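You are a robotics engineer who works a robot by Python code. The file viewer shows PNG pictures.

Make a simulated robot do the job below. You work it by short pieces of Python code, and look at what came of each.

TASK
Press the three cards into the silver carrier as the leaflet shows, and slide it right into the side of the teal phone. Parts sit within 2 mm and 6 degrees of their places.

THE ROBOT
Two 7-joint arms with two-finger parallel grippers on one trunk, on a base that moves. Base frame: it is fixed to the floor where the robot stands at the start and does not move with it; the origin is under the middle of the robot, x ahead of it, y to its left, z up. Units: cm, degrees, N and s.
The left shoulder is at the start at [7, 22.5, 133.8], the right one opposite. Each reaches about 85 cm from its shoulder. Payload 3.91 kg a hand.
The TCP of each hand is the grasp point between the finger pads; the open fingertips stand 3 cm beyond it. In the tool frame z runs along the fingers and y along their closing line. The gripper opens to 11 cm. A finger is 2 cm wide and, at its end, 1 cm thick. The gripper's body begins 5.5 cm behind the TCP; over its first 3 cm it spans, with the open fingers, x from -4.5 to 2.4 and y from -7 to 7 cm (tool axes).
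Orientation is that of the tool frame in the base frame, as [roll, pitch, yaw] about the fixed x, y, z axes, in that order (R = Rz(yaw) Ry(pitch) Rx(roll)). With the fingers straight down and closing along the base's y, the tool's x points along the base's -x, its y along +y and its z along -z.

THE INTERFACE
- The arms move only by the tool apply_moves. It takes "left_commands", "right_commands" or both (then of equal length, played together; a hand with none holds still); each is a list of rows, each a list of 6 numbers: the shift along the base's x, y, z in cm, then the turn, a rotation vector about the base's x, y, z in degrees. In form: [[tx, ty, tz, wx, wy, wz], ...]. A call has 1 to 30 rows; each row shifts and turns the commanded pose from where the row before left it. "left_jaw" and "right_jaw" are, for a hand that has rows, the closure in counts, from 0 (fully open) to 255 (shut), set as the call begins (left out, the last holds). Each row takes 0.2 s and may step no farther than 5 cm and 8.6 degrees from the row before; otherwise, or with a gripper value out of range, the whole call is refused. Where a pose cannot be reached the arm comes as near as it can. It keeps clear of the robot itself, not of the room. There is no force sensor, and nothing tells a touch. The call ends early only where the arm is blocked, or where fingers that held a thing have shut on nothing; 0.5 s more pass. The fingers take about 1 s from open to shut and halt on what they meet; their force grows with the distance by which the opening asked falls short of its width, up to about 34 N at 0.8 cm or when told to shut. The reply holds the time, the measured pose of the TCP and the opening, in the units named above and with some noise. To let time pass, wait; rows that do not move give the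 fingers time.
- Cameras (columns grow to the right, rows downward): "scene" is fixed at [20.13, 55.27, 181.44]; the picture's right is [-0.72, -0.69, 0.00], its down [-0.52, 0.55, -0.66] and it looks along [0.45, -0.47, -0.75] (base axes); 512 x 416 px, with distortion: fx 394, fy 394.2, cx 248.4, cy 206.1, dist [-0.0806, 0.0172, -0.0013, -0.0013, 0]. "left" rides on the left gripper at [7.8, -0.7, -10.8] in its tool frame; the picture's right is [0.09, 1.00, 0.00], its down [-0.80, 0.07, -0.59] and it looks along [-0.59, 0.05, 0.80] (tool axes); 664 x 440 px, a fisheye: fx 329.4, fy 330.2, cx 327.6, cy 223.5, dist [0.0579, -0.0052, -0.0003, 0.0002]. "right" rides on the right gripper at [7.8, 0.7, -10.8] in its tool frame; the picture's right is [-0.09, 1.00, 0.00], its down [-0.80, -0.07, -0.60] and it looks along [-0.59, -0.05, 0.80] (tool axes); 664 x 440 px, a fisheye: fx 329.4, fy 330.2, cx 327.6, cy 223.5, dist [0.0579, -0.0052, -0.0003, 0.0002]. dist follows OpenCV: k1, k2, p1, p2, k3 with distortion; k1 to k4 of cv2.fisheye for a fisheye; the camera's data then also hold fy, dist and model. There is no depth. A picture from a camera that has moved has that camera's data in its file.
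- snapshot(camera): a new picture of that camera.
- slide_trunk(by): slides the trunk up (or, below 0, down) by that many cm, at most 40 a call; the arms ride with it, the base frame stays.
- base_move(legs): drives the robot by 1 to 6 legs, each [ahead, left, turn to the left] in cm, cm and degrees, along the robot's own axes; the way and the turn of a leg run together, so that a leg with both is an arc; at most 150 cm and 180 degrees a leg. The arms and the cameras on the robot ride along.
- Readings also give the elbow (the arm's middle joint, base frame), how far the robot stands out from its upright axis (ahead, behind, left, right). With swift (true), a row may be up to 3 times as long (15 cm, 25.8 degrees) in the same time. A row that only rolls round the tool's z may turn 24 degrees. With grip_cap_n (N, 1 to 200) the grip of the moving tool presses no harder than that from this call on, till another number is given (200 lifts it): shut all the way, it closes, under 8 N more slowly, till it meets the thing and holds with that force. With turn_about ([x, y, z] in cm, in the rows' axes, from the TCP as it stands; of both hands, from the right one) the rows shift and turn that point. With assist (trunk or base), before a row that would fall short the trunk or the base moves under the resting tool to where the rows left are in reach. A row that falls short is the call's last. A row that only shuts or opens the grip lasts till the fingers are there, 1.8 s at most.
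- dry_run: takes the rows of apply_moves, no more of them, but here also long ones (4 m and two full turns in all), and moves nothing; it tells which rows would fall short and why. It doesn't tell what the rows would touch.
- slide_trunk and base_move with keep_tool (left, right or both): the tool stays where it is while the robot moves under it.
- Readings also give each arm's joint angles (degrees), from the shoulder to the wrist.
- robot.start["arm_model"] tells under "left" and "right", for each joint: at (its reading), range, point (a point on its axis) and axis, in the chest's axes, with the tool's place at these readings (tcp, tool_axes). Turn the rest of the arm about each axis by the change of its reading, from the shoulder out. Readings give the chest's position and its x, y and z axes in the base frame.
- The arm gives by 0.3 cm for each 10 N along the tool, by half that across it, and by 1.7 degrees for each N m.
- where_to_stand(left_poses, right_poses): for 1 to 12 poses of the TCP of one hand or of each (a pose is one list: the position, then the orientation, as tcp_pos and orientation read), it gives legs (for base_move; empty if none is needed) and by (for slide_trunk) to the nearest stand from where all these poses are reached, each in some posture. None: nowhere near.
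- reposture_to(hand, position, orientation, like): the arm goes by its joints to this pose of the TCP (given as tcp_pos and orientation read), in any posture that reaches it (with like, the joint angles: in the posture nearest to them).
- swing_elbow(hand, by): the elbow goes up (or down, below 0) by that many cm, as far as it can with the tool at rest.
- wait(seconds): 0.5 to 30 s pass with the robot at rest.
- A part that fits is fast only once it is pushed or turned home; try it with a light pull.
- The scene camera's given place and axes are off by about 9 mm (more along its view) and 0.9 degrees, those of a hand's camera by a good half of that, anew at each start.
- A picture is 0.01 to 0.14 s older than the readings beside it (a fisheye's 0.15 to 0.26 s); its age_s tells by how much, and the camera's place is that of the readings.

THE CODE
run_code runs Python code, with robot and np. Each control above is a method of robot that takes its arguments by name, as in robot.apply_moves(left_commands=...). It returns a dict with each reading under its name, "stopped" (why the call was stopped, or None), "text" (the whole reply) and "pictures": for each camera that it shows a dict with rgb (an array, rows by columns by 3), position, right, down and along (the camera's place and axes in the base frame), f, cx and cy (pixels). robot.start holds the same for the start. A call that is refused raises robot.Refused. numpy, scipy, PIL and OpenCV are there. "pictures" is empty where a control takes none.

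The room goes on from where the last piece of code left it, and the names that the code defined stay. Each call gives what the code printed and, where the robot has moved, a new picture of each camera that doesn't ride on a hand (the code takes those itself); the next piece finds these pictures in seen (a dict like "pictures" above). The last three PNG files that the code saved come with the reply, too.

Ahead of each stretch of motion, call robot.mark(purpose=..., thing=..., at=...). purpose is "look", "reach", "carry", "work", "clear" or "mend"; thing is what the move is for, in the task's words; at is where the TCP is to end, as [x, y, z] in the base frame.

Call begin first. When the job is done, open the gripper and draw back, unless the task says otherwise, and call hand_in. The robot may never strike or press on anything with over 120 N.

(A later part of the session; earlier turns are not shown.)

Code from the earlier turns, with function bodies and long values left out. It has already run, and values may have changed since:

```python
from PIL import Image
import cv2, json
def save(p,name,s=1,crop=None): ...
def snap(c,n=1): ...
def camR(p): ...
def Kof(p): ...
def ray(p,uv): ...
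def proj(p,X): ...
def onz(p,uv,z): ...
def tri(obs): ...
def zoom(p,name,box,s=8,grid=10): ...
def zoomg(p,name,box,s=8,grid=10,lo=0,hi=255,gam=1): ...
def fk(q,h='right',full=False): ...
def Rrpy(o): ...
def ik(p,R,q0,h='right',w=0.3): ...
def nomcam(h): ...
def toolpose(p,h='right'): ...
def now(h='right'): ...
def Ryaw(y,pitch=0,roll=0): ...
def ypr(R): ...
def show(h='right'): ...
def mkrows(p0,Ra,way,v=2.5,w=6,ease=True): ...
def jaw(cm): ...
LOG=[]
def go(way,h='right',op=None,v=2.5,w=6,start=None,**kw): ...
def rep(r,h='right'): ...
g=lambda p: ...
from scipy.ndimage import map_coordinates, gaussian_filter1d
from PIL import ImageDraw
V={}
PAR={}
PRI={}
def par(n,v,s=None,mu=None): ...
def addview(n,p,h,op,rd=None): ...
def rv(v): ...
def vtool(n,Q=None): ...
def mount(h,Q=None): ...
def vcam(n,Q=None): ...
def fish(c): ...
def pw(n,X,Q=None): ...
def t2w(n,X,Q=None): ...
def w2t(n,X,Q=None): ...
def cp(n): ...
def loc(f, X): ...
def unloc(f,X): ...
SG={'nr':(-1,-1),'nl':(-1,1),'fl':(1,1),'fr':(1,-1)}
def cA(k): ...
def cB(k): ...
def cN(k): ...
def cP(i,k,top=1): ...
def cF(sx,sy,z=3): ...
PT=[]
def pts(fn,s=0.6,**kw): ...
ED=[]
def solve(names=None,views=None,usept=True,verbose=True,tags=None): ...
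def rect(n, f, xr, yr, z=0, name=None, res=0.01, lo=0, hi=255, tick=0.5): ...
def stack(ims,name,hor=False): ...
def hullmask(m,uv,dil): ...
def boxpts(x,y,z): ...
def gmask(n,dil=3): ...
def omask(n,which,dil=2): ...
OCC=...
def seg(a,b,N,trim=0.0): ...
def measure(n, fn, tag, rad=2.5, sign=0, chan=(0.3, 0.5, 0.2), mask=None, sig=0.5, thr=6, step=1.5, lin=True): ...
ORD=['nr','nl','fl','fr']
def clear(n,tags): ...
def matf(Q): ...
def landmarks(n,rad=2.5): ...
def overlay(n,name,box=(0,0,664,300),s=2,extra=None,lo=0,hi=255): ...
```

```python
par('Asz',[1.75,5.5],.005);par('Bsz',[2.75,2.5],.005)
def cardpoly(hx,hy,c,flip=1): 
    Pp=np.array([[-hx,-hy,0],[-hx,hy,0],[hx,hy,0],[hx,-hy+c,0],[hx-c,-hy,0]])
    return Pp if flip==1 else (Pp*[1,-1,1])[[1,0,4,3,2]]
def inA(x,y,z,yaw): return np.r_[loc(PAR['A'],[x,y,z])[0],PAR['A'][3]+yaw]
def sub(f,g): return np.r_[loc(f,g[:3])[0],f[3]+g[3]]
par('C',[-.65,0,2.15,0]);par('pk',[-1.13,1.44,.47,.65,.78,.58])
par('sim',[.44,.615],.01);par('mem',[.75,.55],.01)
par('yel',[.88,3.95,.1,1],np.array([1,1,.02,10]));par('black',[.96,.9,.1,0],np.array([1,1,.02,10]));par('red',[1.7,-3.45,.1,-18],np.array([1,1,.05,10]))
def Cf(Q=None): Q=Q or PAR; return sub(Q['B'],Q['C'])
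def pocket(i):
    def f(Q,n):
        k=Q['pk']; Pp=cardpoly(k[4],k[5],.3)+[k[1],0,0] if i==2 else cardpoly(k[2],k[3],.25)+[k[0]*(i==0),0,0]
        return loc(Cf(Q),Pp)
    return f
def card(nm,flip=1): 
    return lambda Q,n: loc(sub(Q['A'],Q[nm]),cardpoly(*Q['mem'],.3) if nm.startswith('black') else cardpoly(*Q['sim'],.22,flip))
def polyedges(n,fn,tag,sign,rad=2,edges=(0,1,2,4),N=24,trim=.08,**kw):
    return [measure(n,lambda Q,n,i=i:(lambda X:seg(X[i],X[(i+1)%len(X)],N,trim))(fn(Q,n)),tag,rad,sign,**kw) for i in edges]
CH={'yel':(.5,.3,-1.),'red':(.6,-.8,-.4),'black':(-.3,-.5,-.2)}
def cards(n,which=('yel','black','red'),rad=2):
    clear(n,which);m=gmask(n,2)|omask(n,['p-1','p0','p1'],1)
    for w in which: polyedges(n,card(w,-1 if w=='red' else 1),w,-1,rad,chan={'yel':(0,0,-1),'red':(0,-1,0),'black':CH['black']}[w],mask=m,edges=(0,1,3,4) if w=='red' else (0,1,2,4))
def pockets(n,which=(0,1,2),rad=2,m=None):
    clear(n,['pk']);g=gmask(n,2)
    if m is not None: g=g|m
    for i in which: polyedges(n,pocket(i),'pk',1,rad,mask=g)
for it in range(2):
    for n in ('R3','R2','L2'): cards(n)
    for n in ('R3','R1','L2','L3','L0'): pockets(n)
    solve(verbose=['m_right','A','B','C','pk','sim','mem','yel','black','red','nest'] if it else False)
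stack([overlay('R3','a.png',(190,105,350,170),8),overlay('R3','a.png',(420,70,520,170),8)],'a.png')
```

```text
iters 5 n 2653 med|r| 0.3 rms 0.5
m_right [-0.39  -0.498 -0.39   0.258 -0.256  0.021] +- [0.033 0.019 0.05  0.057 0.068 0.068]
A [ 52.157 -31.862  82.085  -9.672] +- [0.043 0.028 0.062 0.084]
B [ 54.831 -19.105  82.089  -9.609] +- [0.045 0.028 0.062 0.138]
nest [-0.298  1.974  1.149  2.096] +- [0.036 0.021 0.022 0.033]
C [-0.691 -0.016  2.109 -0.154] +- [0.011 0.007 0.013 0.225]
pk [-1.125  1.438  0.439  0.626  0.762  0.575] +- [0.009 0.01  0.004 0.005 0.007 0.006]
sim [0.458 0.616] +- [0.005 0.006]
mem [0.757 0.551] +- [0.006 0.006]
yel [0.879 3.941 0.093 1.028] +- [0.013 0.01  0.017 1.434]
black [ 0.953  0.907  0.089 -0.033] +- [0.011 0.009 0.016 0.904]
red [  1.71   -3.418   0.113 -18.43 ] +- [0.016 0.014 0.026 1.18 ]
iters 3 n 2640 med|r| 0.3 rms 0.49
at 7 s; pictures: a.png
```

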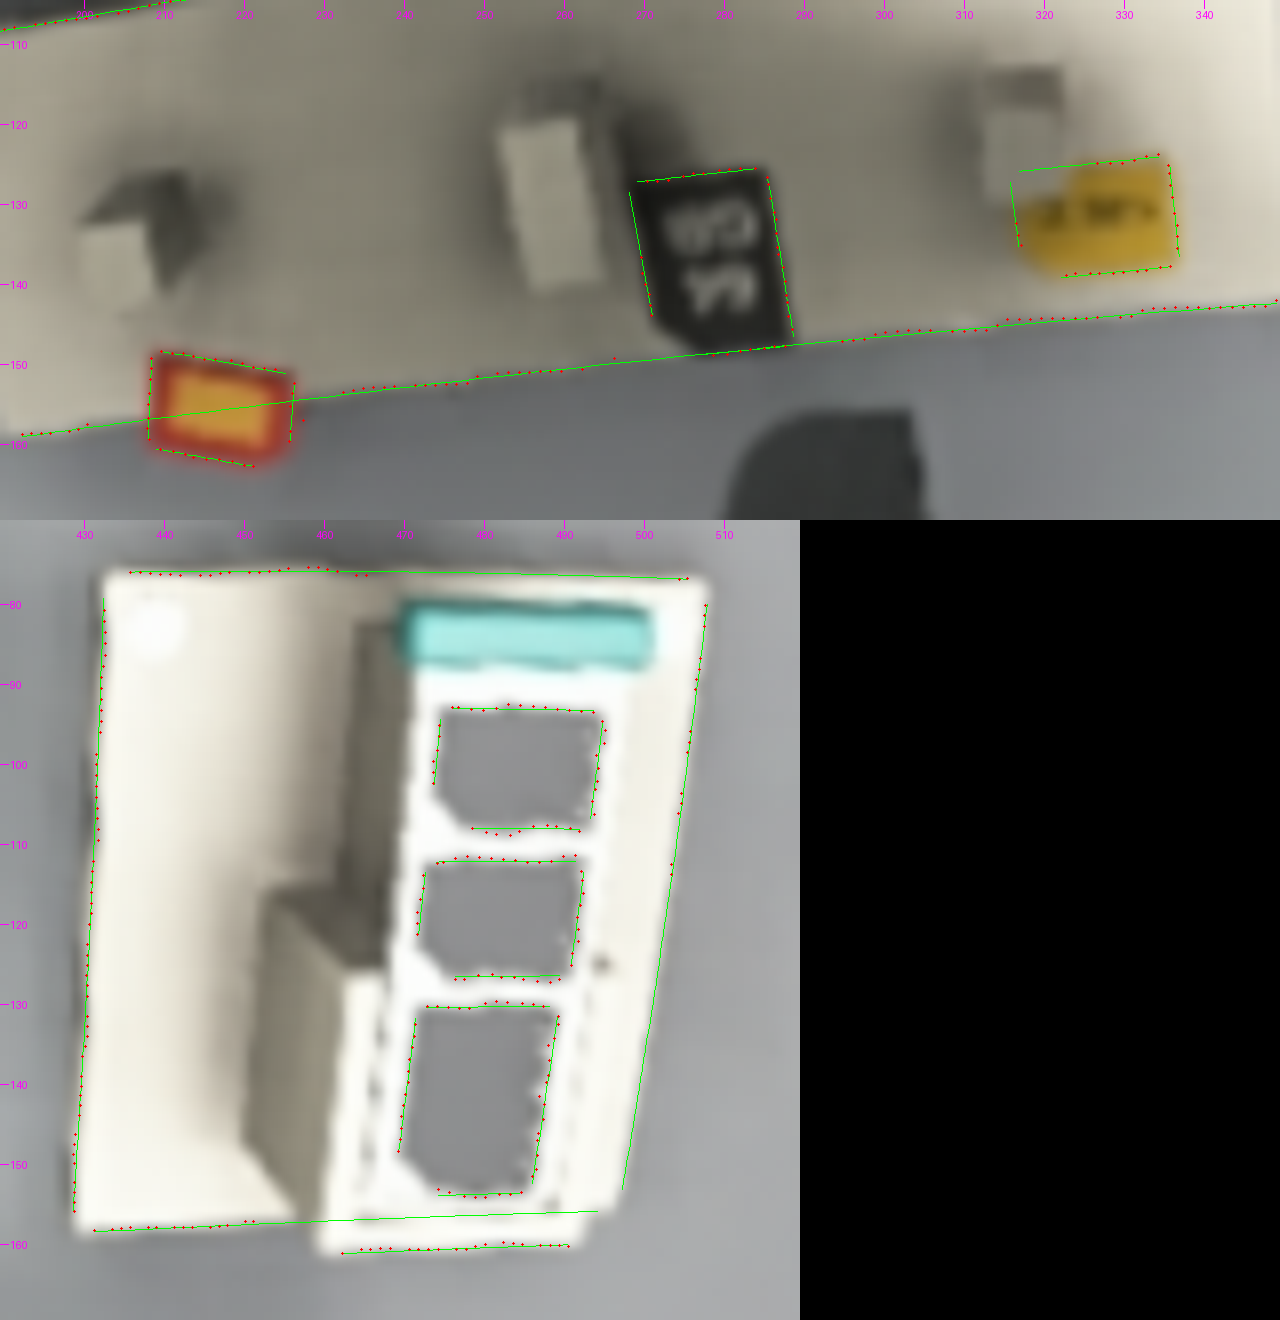

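```python
NV=[3];CUR=['R3']
def tipin(n,f):
    t,R=vtool(n); return unloc(f,t+3*R[:,2])[0].round(3),(ypr(R)-[f[3],0,0]).round(2)
def look(left=False,nav=8,f='A',pk=None):
    r=LOG[-1];NV[0]+=1
    for h in (['right','left'] if left else ['right']):
        n=h[0].upper()+str(NV[0]);addview(n,snap(h,nav),h,r[h+'_opening'],(r[h+'_tcp_pos'],r[h+'_orientation']))
        for rad in (4,2):
            landmarks(n,rad);solve(['v_'+n],[n],verbose=False)
    n='R%d'%NV[0];CUR[0]=n
    print(n,'corr',PAR['v_'+n].round(3),'tip in',f,*tipin(n,Cf() if f=='C' else PAR[f]));return n
def tippose(f,x,y,z,yaw=0,pitch=0,roll=0):
    R=Ryaw(f[3]+yaw,pitch,roll); return loc(f,[x,y,z])[0]-3*R[:,2],R
def mv(way,**kw): return go(way,start=vtool(CUR[0]),**kw)
w=tippose(PAR['A'],1.47,3.94,0.4,1)
robot.mark(purpose='reach',thing='yellow card (SIM 2)',at=(w[0]-[0,0,.4]).tolist())
mv([w],op=2.0,v=1.2,grip_cap_n=4)
n=look(True);cards(n);solve(verbose=['m_right','A','yel','black','red','sim','mem'])
print(tipin(n,PAR['A']))
overlay(n,'a.png');zoomg(V[n]['p'],'b.png',(250,120,410,220),9,hi=200);zoom(V['L4']['p'],'c.png',(0,160,140,250),10)
```

```text
t 8.7 stopped None [54.28, -28.3, 85.56] [179.8, -0.1, 171.0] open 2.07 [-40.5, 125.0, 16.6, 112.4, -53.5, 13.5, 143.5] chest [12.6, 7.71, 115.76]
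right tcp [ 54.267 -28.178  85.523] ypr [-8.92  0.25  0.25] tip [ 54.256 -28.163  82.523]
iters 5 n 654 med|r| 0.29 rms 0.43
iters 2 n 652 med|r| 0.31 rms 0.43
iters 3 n 142 med|r| 0.25 rms 0.71
iters 1 n 142 med|r| 0.22 rms 0.32
R4 corr [-0.025 -0.027 -0.161 -0.065  0.079  0.032] tip in A [1.444 3.904 0.296] [0.74 0.25 0.15]
m_right [-0.379 -0.508 -0.393  0.257 -0.276 -0.063] +- [0.031 0.017 0.05  0.048 0.053 0.066]
A [ 52.149 -31.837  82.128  -9.579] +- [0.038 0.024 0.058 0.075]
sim [0.46  0.613] +- [0.003 0.004]
mem [0.758 0.551] +- [0.006 0.005]
yel [0.881 3.946 0.093 1.115] +- [0.01  0.007 0.017 0.901]
black [0.956 0.902 0.089 0.223] +- [0.01  0.007 0.016 0.7  ]
red [  1.709  -3.425   0.116 -18.079] +- [0.014 0.013 0.024 0.789]
iters 4 n 3531 med|r| 0.27 rms 0.46
(array([1.45 , 3.9  , 0.299]), array([0.64, 0.22, 0.17]))
at 9 s; pictures: scene, a.png, b.png, c.png
```

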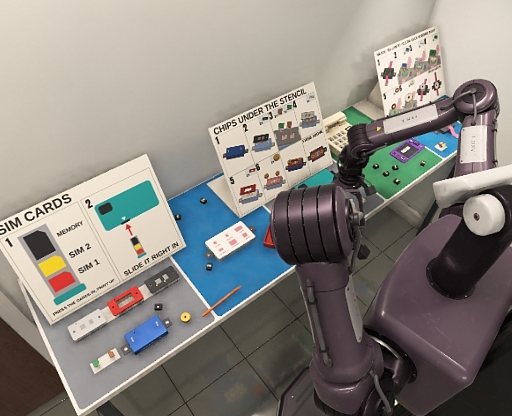

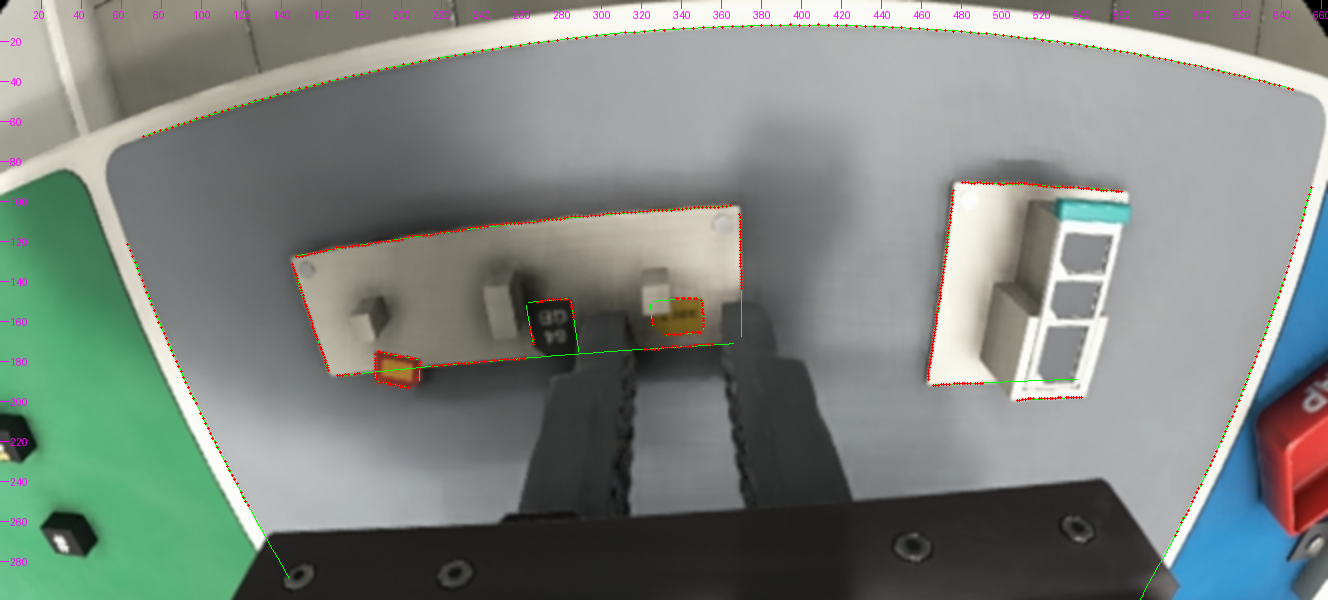

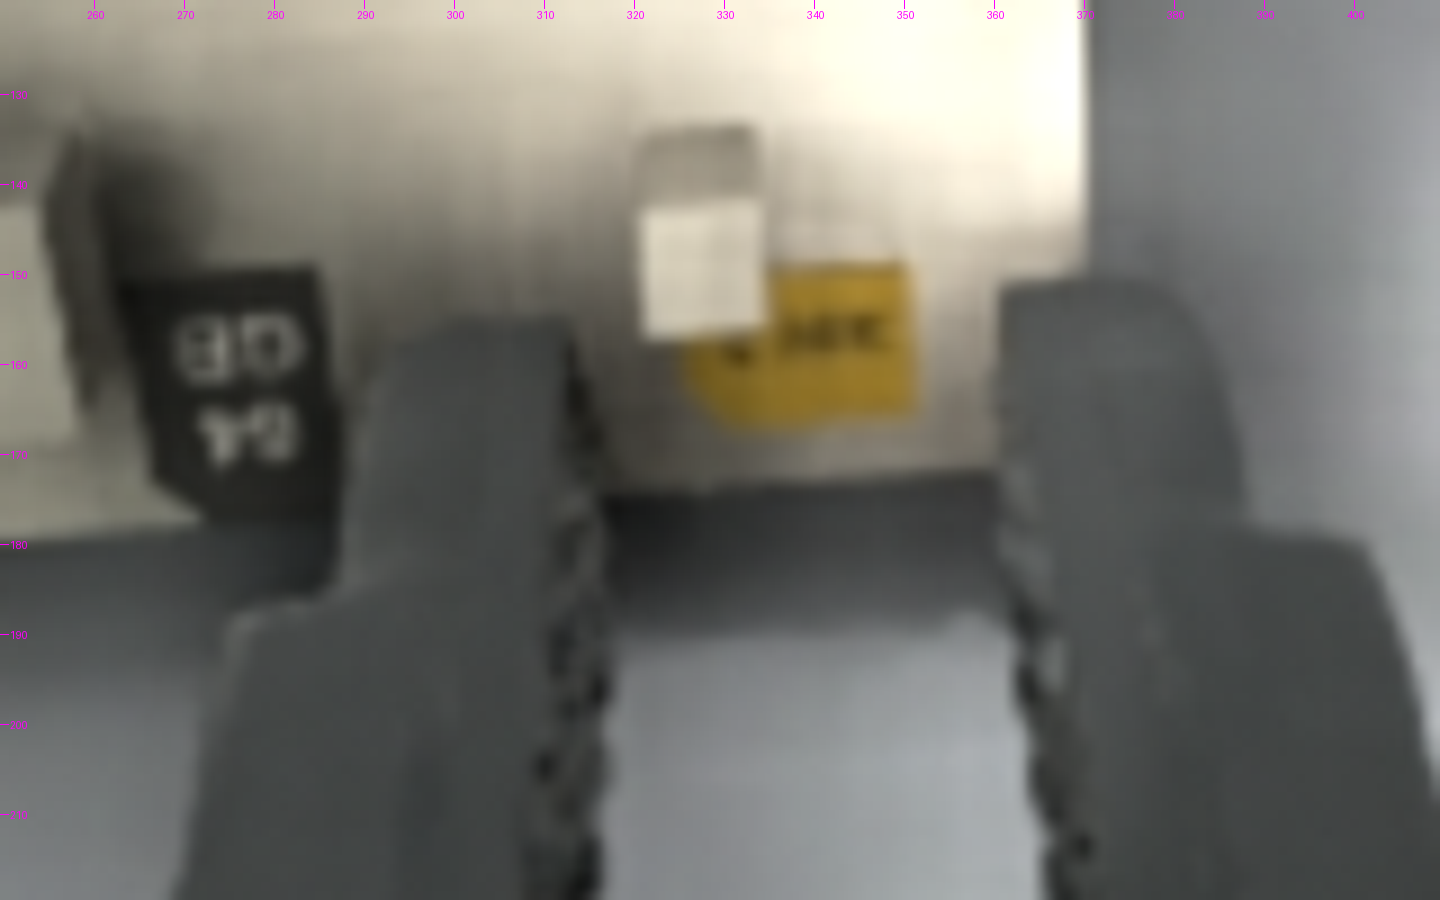

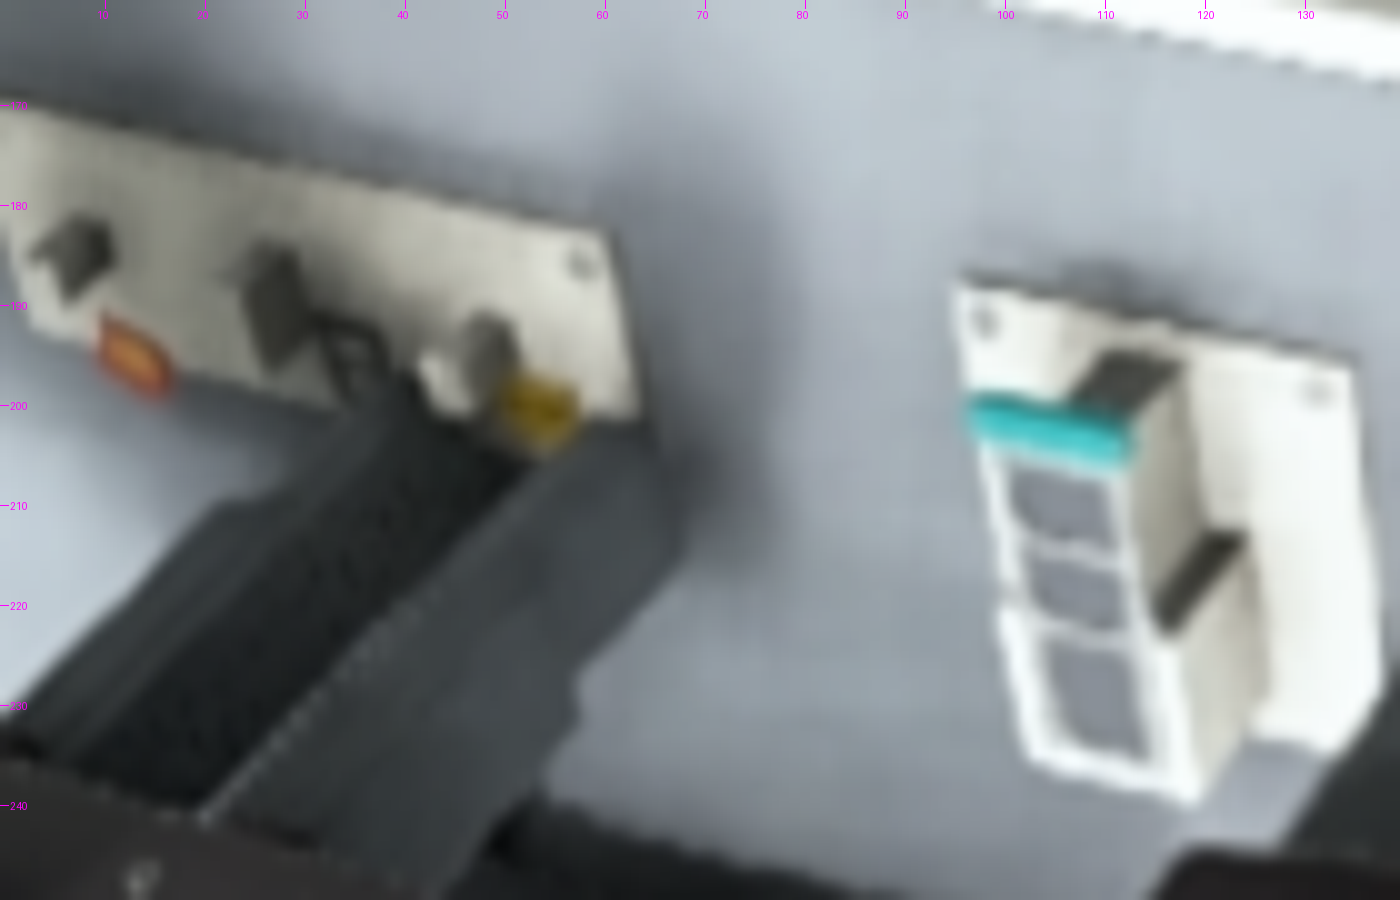

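```python
pts(cF(1,1),.3,R4=(360.4,151.0))
mv([tippose(PAR['A'],1.42,3.94,-0.12,1)],v=0.15)
n=look(True)
zoomg(V[n]['p'],'b.png',(250,120,410,220),9,hi=200)
```

```text
t 9.5 stopped None [54.25, -28.19, 85.23] [179.9, 0.0, 171.6] open 2.06 [-41.0, 125.1, 16.7, 112.5, -53.2, 13.0, 143.3] chest [12.56, 7.73, 115.77]
right tcp [ 54.298 -28.077  85.356] ypr [-8.47 -0.12  0.09] tip [ 54.305 -28.073  82.356]
iters 4 n 653 med|r| 0.23 rms 0.34
iters 2 n 651 med|r| 0.22 rms 0.33
iters 3 n 142 med|r| 0.23 rms 0.72
iters 2 n 142 med|r| 0.21 rms 0.32
R5 corr [-0.043 -0.011 -0.023 -0.122  0.008 -0.001] tip in A [1.442 3.985 0.142] [ 1.14 -0.07 -0.03]
at 10 s; pictures: scene, b.png
```

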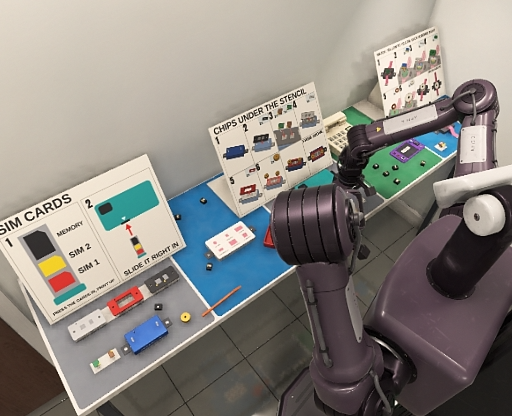

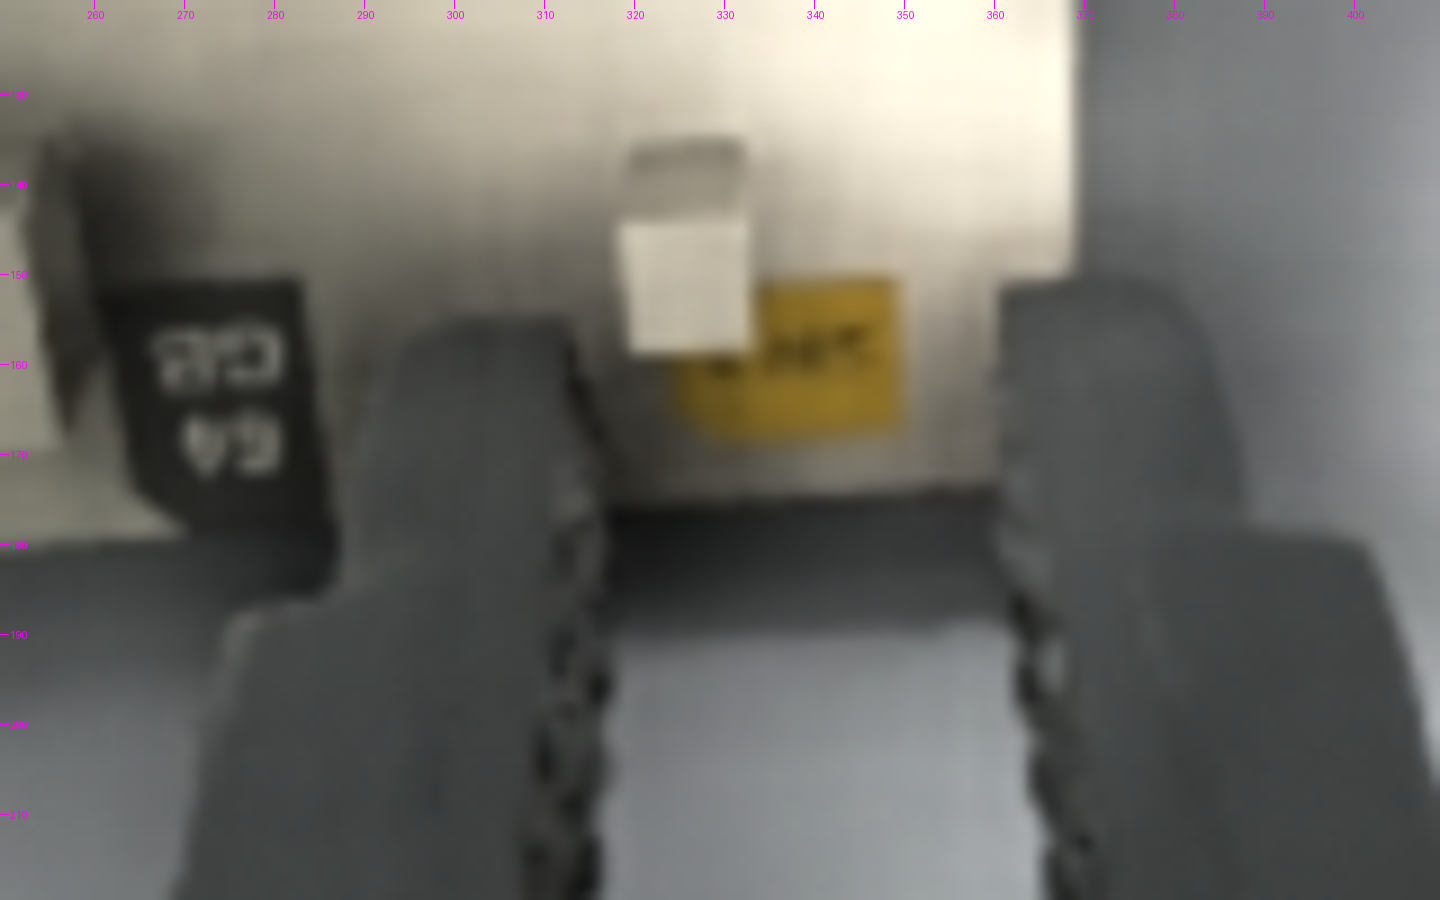

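```python
for i in range(4):
    p=robot.snapshot(camera='right')['pictures']['right'];print(p['position'],p['age_s'])
print(V['R5']['p']['position'])
n=look(True)
for k in ('R3','R4','R5','R6'): print(k,V[k]['t'].round(3),vtool(k)[0].round(3))
# see right fingers from left camera
fe=lambda n,s:[t2w(n,[[.95,s*(V[n]['op']/2+.07),0],[.95,s*(V[n]['op']/2+.07),3],[-.95,s*(V[n]['op']/2+.07),3],[-.95,s*(V[n]['op']/2+.07),0]])]
stack([overlay('L4','c.png',(10,180,90,230),14,extra=fe('R4',1)+fe('R4',-1),hi=200),overlay('L6','c.png',(10,180,90,230),14,extra=fe('R6',1)+fe('R6',-1),hi=200)],'c.png')
```

```text
[ 46.66 -26.25  96.14] 0.165
[ 46.66 -26.25  96.14] 0.165
[ 46.66 -26.25  96.14] 0.165
[ 46.66 -26.25  96.14] 0.165
[ 46.66 -26.25  96.14]
iters 4 n 653 med|r| 0.23 rms 0.34
iters 2 n 651 med|r| 0.22 rms 0.33
iters 3 n 142 med|r| 0.24 rms 0.72
iters 2 n 142 med|r| 0.24 rms 0.33
R6 corr [-0.043 -0.011 -0.023 -0.125  0.006 -0.002] tip in A [1.442 3.985 0.142] [ 1.14 -0.07 -0.03]
R3 [ 53.93  -27.456  90.441] [ 53.783 -27.515  90.435]
R4 [ 54.273 -28.239  85.541] [ 54.238 -28.243  85.427]
R5 [ 54.274 -28.134  85.293] [ 54.231 -28.145  85.27 ]
R6 [ 54.274 -28.134  85.293] [ 54.231 -28.145  85.27 ]
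at 10 s; pictures: c.png
```

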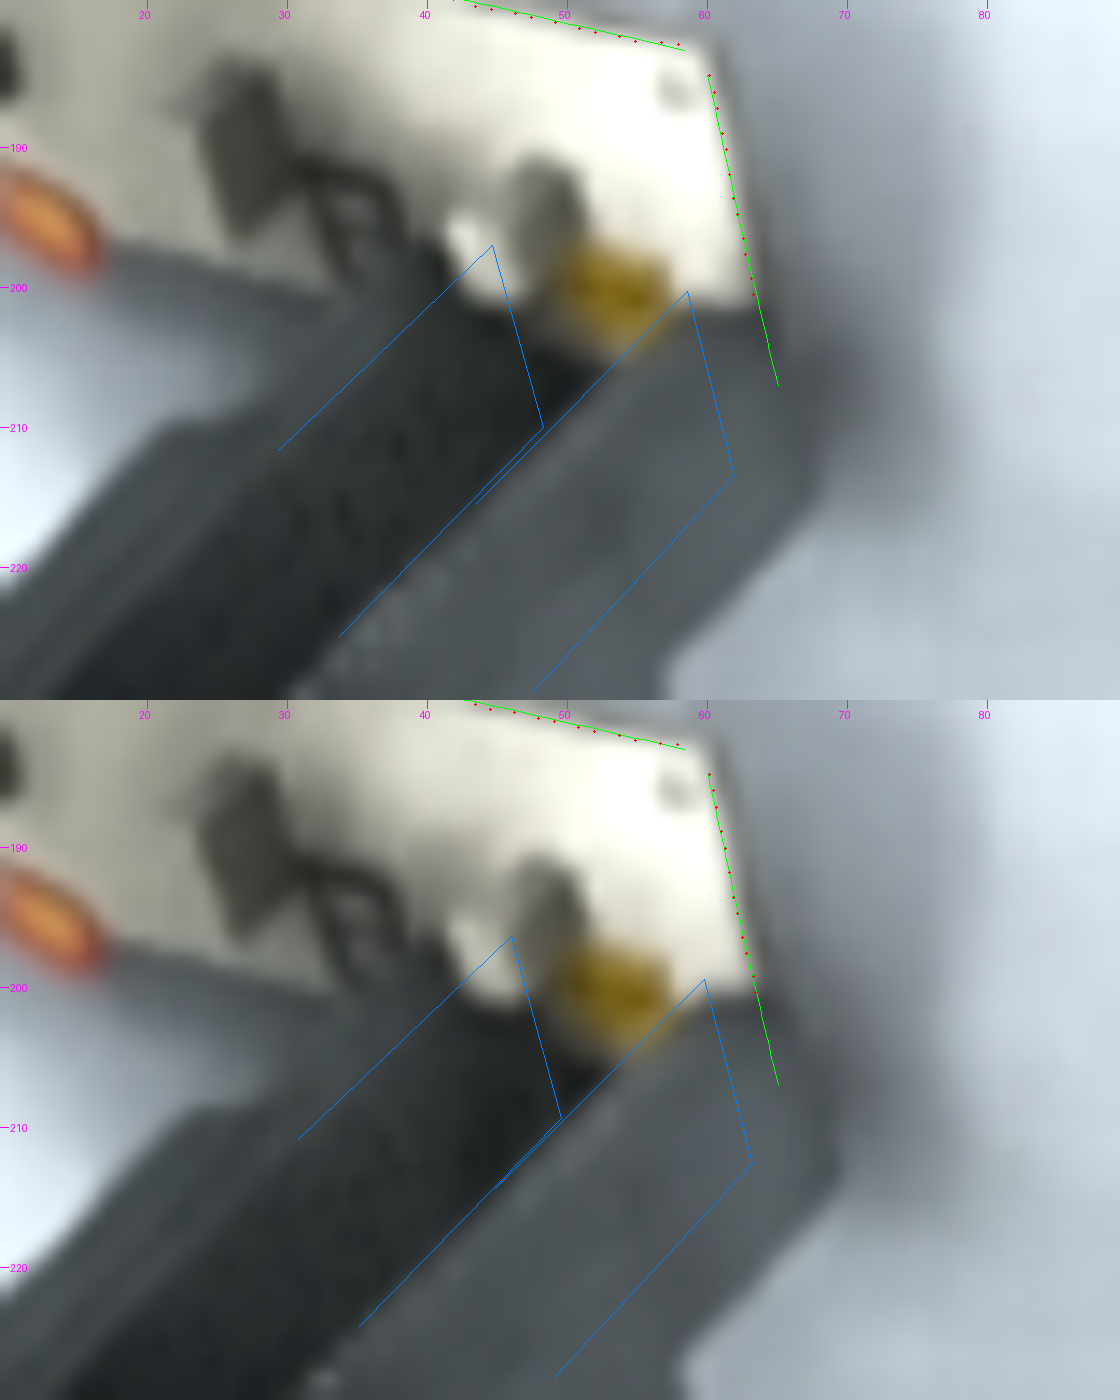

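```python
def dropview(n):
    V.pop(n,None);PAR.pop('v_'+n,None);PRI.pop('v_'+n,None);ED[:]=[o for o in ED if o[0]!=n];PT[:]=[o for o in PT if o[0]!=n]
dropview('R6');dropview('L6');NV[0]=5
r=robot.wait(seconds=0.5);LOG.append(r);rep(r)
n=look(True)
```

```text
t 10.0 stopped None [54.25, -28.19, 85.23] [179.9, -0.1, 171.6] open 2.06 [-41.0, 125.2, 16.7, 112.5, -53.2, 13.1, 143.3] chest [12.56, 7.73, 115.76]
right tcp [ 54.295 -28.075  85.357] ypr [-8.48 -0.06  0.1 ] tip [ 54.299 -28.07   82.357]
iters 4 n 653 med|r| 0.23 rms 0.33
iters 2 n 651 med|r| 0.22 rms 0.33
iters 3 n 143 med|r| 0.22 rms 0.34
iters 2 n 143 med|r| 0.21 rms 0.33
R6 corr [-0.036 -0.008 -0.024 -0.136 -0.012 -0.001] tip in A [1.444 3.99  0.141] [ 1.14 -0.01 -0.03]
at 10 s; pictures: scene
```

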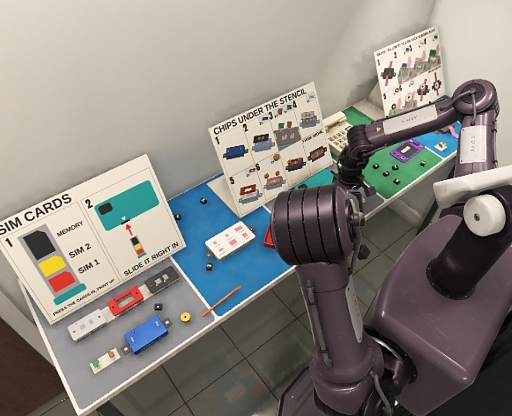

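```python
def step(d=(0,0,0),w=(0,0,0),n=1,op=None,f=None,z=1,h='right',**kw):
    d=np.array(d,float);w=np.array(w,float)
    if f is not None: g=np.r_[0,0,0,f[3]];d=loc(g,d)[0];w=loc(g,w)[0]
    a={h+'_commands':[[float(x) for x in np.r_[d,w]/n]]*n+[[0.]*6]*z}
    if op is not None: a[h+'_jaw']=jaw(op)
    r=robot.apply_moves(**a,**kw);LOG.append(r);rep(r,h);return r
step((0,-0.01,0.2),f=PAR['A']);n=look()
```

```text
t 10.5 stopped None [54.3, -28.2, 85.23] [179.9, -0.1, 171.6] open 2.09 [-40.9, 125.2, 16.7, 112.5, -53.2, 13.0, 143.3] chest [12.61, 7.71, 115.76]
right tcp [ 54.376 -28.175  85.384] ypr [-8.41 -0.02 -0.06] tip [ 54.377 -28.178  82.384]
iters 3 n 654 med|r| 0.22 rms 0.35
iters 2 n 652 med|r| 0.21 rms 0.35
R7 corr [-0.065  0.042 -0.038 -0.061 -0.03  -0.04 ] tip in A [1.48  3.992 0.141] [ 1.13 -0.   -0.04]
at 11 s; pictures: scene
```

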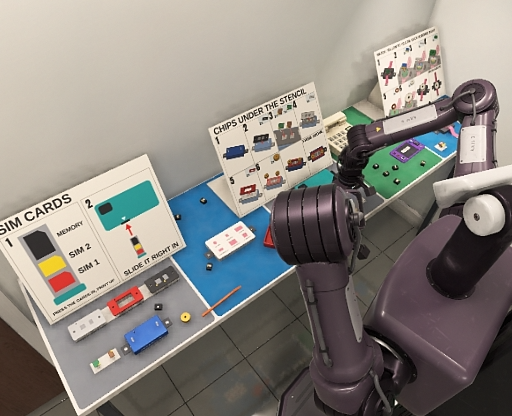

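```python
Z0=0.141
step((0,0,0.02),op=0,z=5,grip_cap_n=4);print(LOG[-1]['text']);n=look()
zoomg(V[n]['p'],'b.png',(250,120,410,220),9,hi=200)
```

```text
t 13.1 stopped None [54.26, -28.15, 85.33] [179.9, -0.1, 171.6] open 0.01 [-40.8, 125.1, 16.7, 112.5, -53.3, 13.1, 143.2] chest [12.6, 7.71, 115.76]
right tcp [ 54.404 -28.292  85.536] ypr [-8.44 -0.11 -0.01] tip [ 54.41  -28.294  82.536]
time: 13.1
left_tcp_pos: [42.65, 3.33, 97.22]
left_orientation: [179.9, -0.1, -179.8]
left_opening: 11.02
left_joint angles: [151.6, -3.7, -121.1, 121.8, -28.1, 36.2, -141.3]
left_elbow: [34.52, 26.8, 141.43]
right_tcp_pos: [54.26, -28.15, 85.33]
right_orientation: [179.9, -0.1, 171.6]
right_opening: 0.01
right_joint angles: [-40.8, 125.1, 16.7, 112.5, -53.3, 13.1, 143.2]
right_elbow: [32.2, -38.6, 128.19]
right joints allow a turn about the tool's z of: [30.0, -320.0]
trunk travel left (down, up): [-65.3, 28.7]
robot x, y, heading: [12.07, 8.32, 0.3]
stands out: [47.2, 26.5, 28.5, 55.0]
chest position: [12.6, 7.71, 115.76]
chest axes: [[1.0, 0.0032, -0.0032], [-0.0032, 1.0, 0.0019], [0.0032, -0.0019, 1.0]]
iters 4 n 650 med|r| 0.22 rms 0.36
iters 2 n 645 med|r| 0.22 rms 0.35
R8 corr [-0.041  0.021 -0.085 -0.069 -0.005 -0.022] tip in A [1.509 3.941 0.22 ] [ 1.14 -0.02 -0.02]
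at 13 s; pictures: scene, b.png
```

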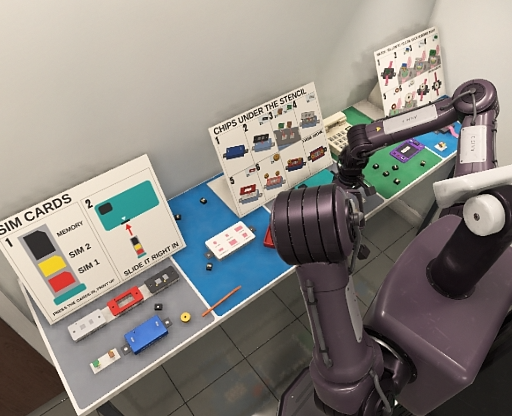

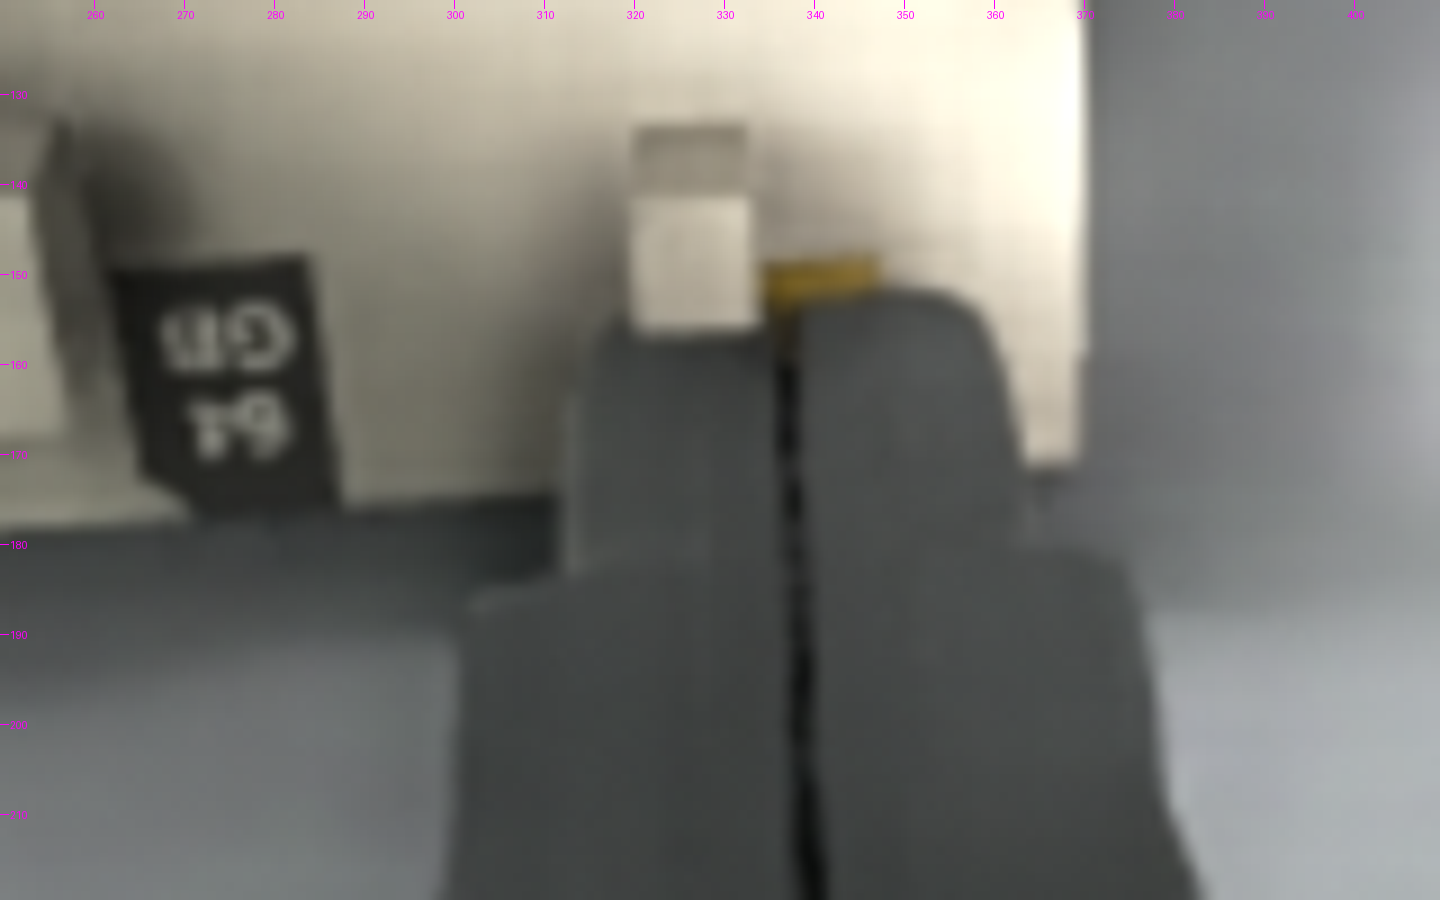

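```python
dropview('R7')
robot.mark(purpose='mend',thing='yellow card (SIM 2)',at=tippose(PAR['A'],1.42,3.85,0.1,1)[0].tolist())
step((-0.03,-0.05,0.1),op=2.0,z=3,f=PAR['A']);n=look()
par('yel',[.88,3.8,.09,1],np.array([1,1,.02,10]));ED[:]=[o for o in ED if o[6]!='yel']
for i in range(2): cards(n,['yel'],3);solve(['yel'],[n])
zoomg(V[n]['p'],'b.png',(250,120,410,220),9,hi=200)
```

```text
t 14.2 stopped None [54.2, -28.09, 85.48] [179.9, -0.1, 171.6] open 2.0 [-40.4, 124.9, 16.6, 112.7, -53.6, 13.2, 143.1] chest [12.6, 7.71, 115.76]
right tcp [ 54.285 -28.311  85.583] ypr [-8.46  0.05  0.04] tip [ 54.283 -28.309  82.583]
iters 3 n 651 med|r| 0.21 rms 0.32
iters 2 n 649 med|r| 0.22 rms 0.31
R9 corr [-0.061 -0.004 -0.043 -0.061 -0.023  0.001] tip in A [1.398 3.921 0.361] [1.15 0.04 0.01]
yel [0.862 3.833 0.093 0.738] +- [0.012 0.007 0.02  1.143]
iters 4 n 680 med|r| 0.22 rms 0.32
yel [0.862 3.835 0.093 0.892] +- [0.012 0.007 0.02  1.144]
iters 3 n 679 med|r| 0.22 rms 0.31
at 14 s; pictures: scene, b.png
```

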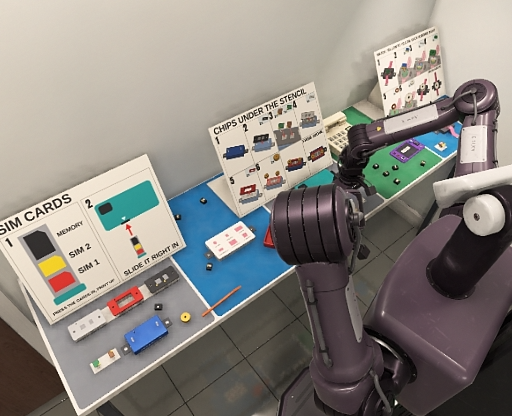

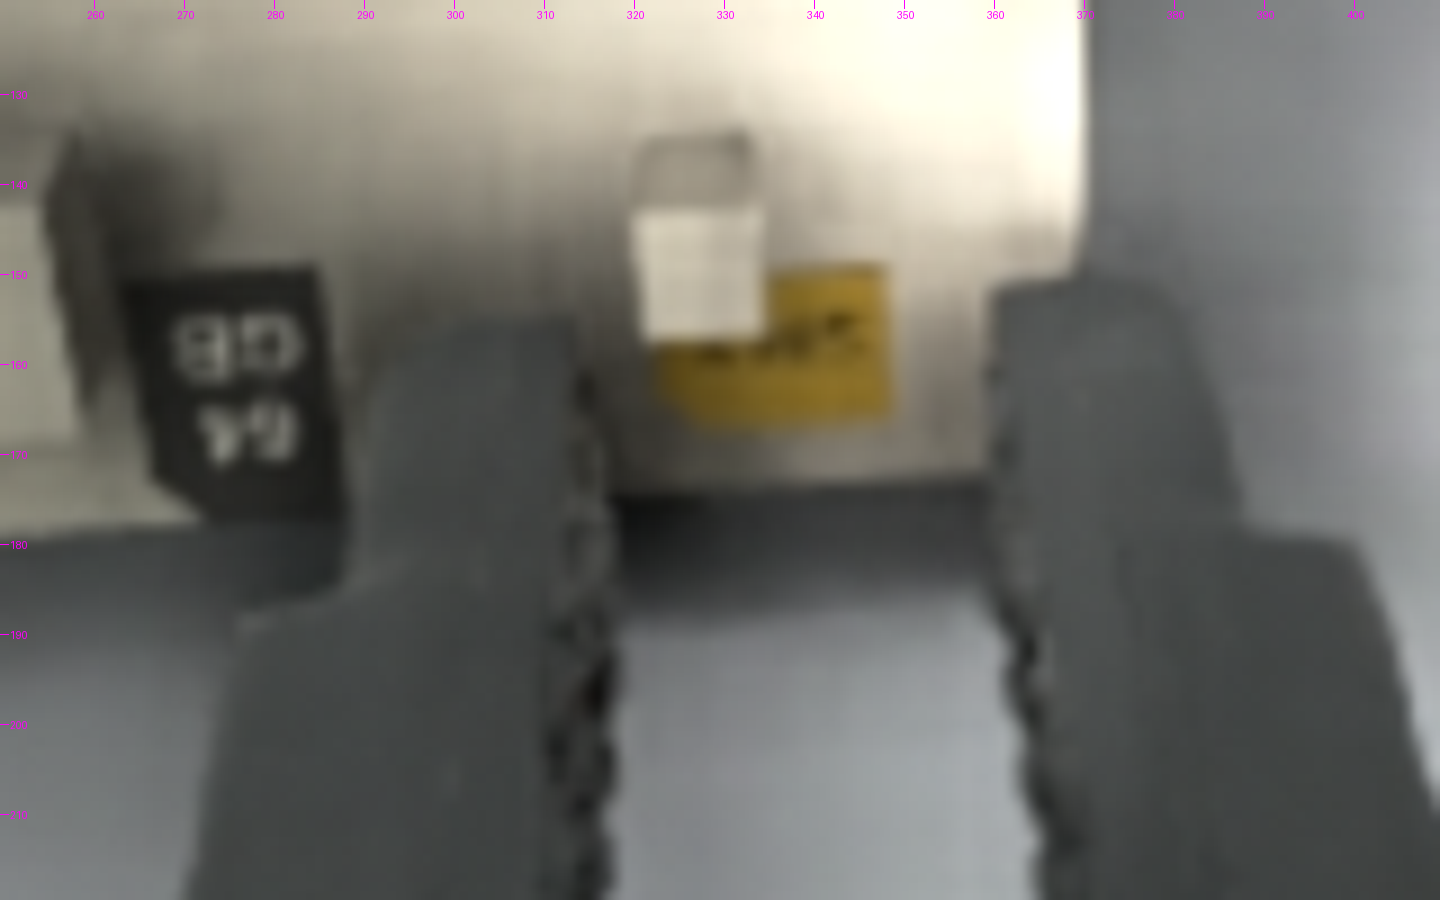

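```python
robot.mark(purpose='reach',thing='yellow card (SIM 2)',at=tippose(PAR['A'],1.4,3.84,0.1,1)[0].tolist())
step((-0.02,-0.085,-0.34),n=2,z=2,f=PAR['A']);n=look()
```

```text
t 15.1 stopped None [54.14, -28.16, 85.32] [179.9, -0.1, 171.6] open 2.01 [-40.8, 124.9, 16.5, 112.4, -53.2, 13.0, 142.9] chest [12.46, 7.88, 115.74]
right tcp [ 54.151 -28.29   85.352] ypr [-8.45 -0.09  0.06] tip [ 54.156 -28.288  82.352]
iters 4 n 648 med|r| 0.22 rms 0.34
iters 2 n 649 med|r| 0.21 rms 0.34
R10 corr [ 0.052 -0.051 -0.067 -0.108 -0.025 -0.027] tip in A [1.429 3.851 0.141] [ 1.13 -0.04 -0.02]
at 15 s; pictures: scene
```

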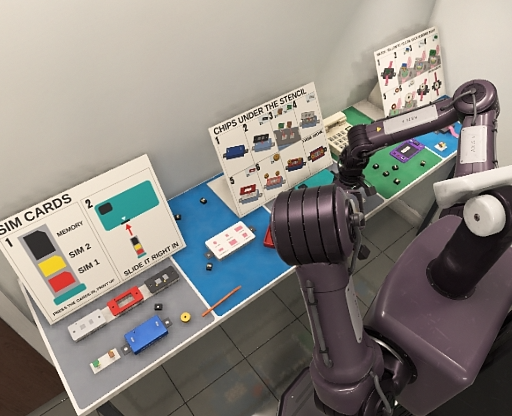

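```python
step(op=0,z=2,grip_cap_n=4);n=look()
zoomg(V[n]['p'],'b.png',(250,120,410,220),9,hi=200)
```

```text
t 16.9 stopped None [54.25, -28.27, 85.33] [179.9, -0.1, 171.6] open 1.17 [-40.7, 124.8, 16.4, 112.4, -53.3, 13.0, 142.8] chest [12.48, 7.86, 115.73]
right tcp [ 54.265 -28.443  85.422] ypr [-8.49 -0.17  0.08] tip [ 54.274 -28.44   82.422]
iters 4 n 642 med|r| 0.2 rms 0.31
iters 1 n 640 med|r| 0.21 rms 0.32
R11 corr [-0.047 -0.034 -0.106 -0.105  0.009 -0.024] tip in A [1.462 3.741 0.142] [ 1.11 -0.04 -0.01]
at 17 s; pictures: scene, b.png
```

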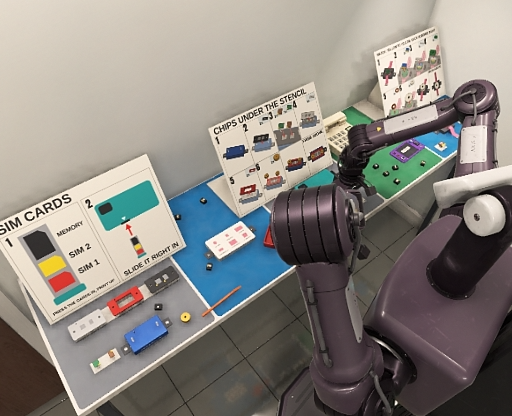

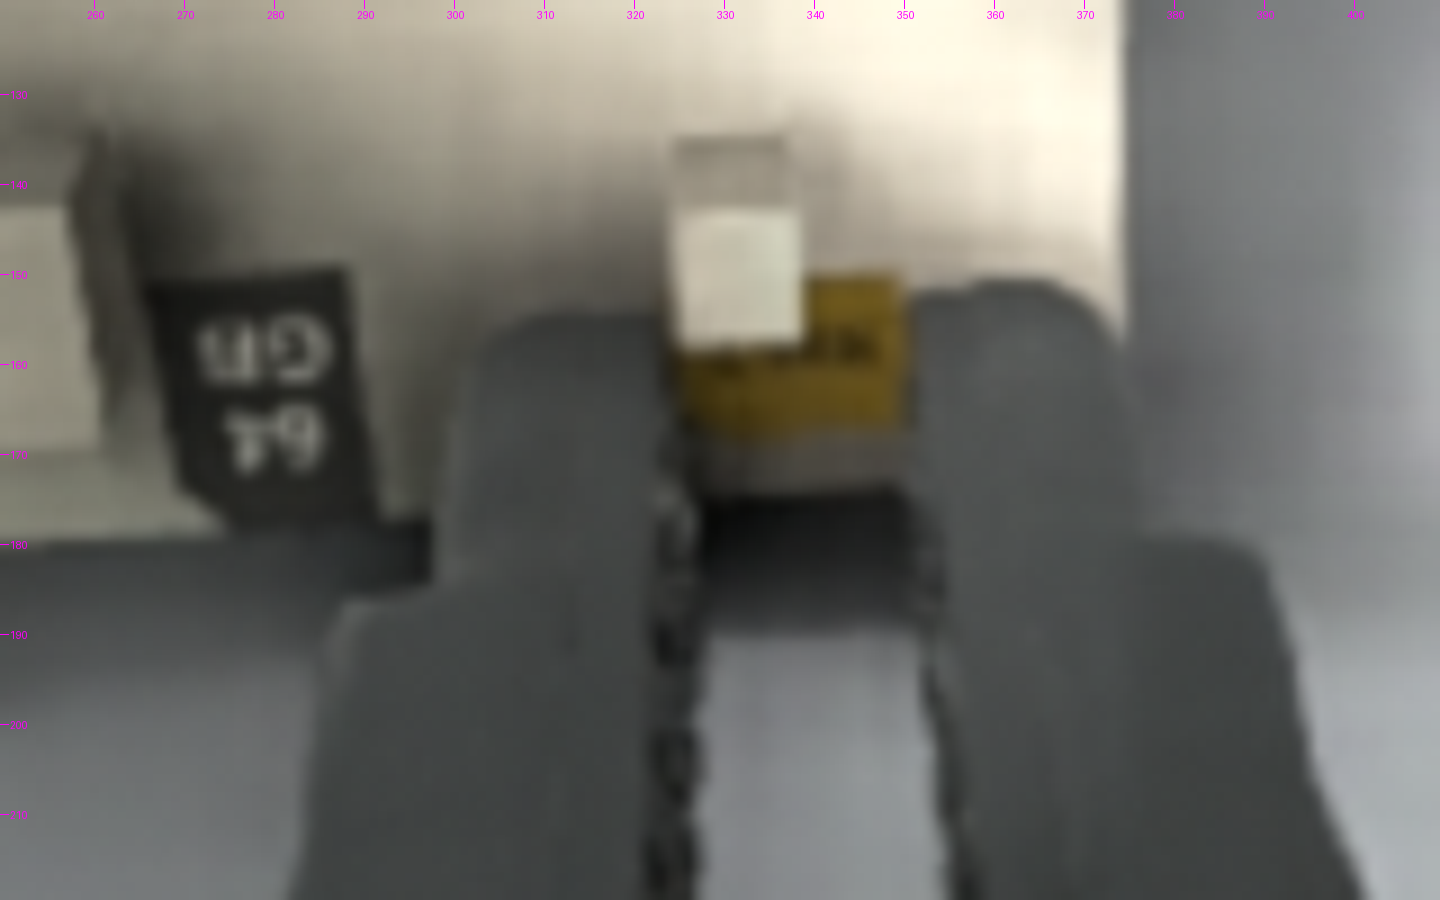

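```python
def go(way,h='right',op=None,v=2.5,w=6,start=None,z=2,z0=0,**kw):
    t,R=start if start is not None else now(h)
    a={h+'_commands':[[0.]*6]*z0+mkrows(t,R,way,v,w)+[[0.]*6]*z}
    if op is not None: a[h+'_jaw']=jaw(op)
    r=robot.apply_moves(**a,**kw); LOG.append(r); rep(r,h); return r
A=PAR['A'];C=Cf()
w=tippose(C,0.6,0,0.65)
robot.mark(purpose='carry',thing='yellow card (SIM 2)',at=(w[0]-[0,0,.4]).tolist())
mv([tippose(A,1.6,3.76,0.7,1)+(.3,),tippose(A,1.9,4.2,2.2,1)+(.8,),tippose(A,1.7,6.5,3.5,.6)+(1.5,),tippose(C,0.6,-1.2,1.4)+(1.8,),tippose(C,0.6,-.1,1.0)+(1.2,),w+(.4,)])
OCC['yel']=lambda n:None
n=look(True,f='C')
overlay(n,'a.png');zoom(V[n]['p'],'b.png',(280,100,400,220),10);zoom(V['L'+n[1:]]['p'],'c.png',(60,175,160,255),10)
```

```text
t 19.9 stopped None [54.71, -19.07, 87.65] [-179.9, -0.1, 170.6] open 1.19 [-47.2, 132.9, 31.7, 117.6, -56.5, 13.9, 159.8] chest [12.51, 7.86, 115.74]
right tcp [ 54.73  -19.103  87.812] ypr [-9.63  0.13  0.04] tip [ 54.723 -19.1    84.812]
iters 3 n 599 med|r| 0.22 rms 0.34
iters 2 n 598 med|r| 0.21 rms 0.33
iters 3 n 149 med|r| 0.25 rms 0.42
iters 1 n 149 med|r| 0.27 rms 0.43
R12 corr [-0.054  0.064 -0.039  0.016 -0.017 -0.072] tip in C [0.537 0.044 0.449] [ 0.09  0.1  -0.01]
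at 20 s; pictures: scene, a.png, b.png, c.png
```

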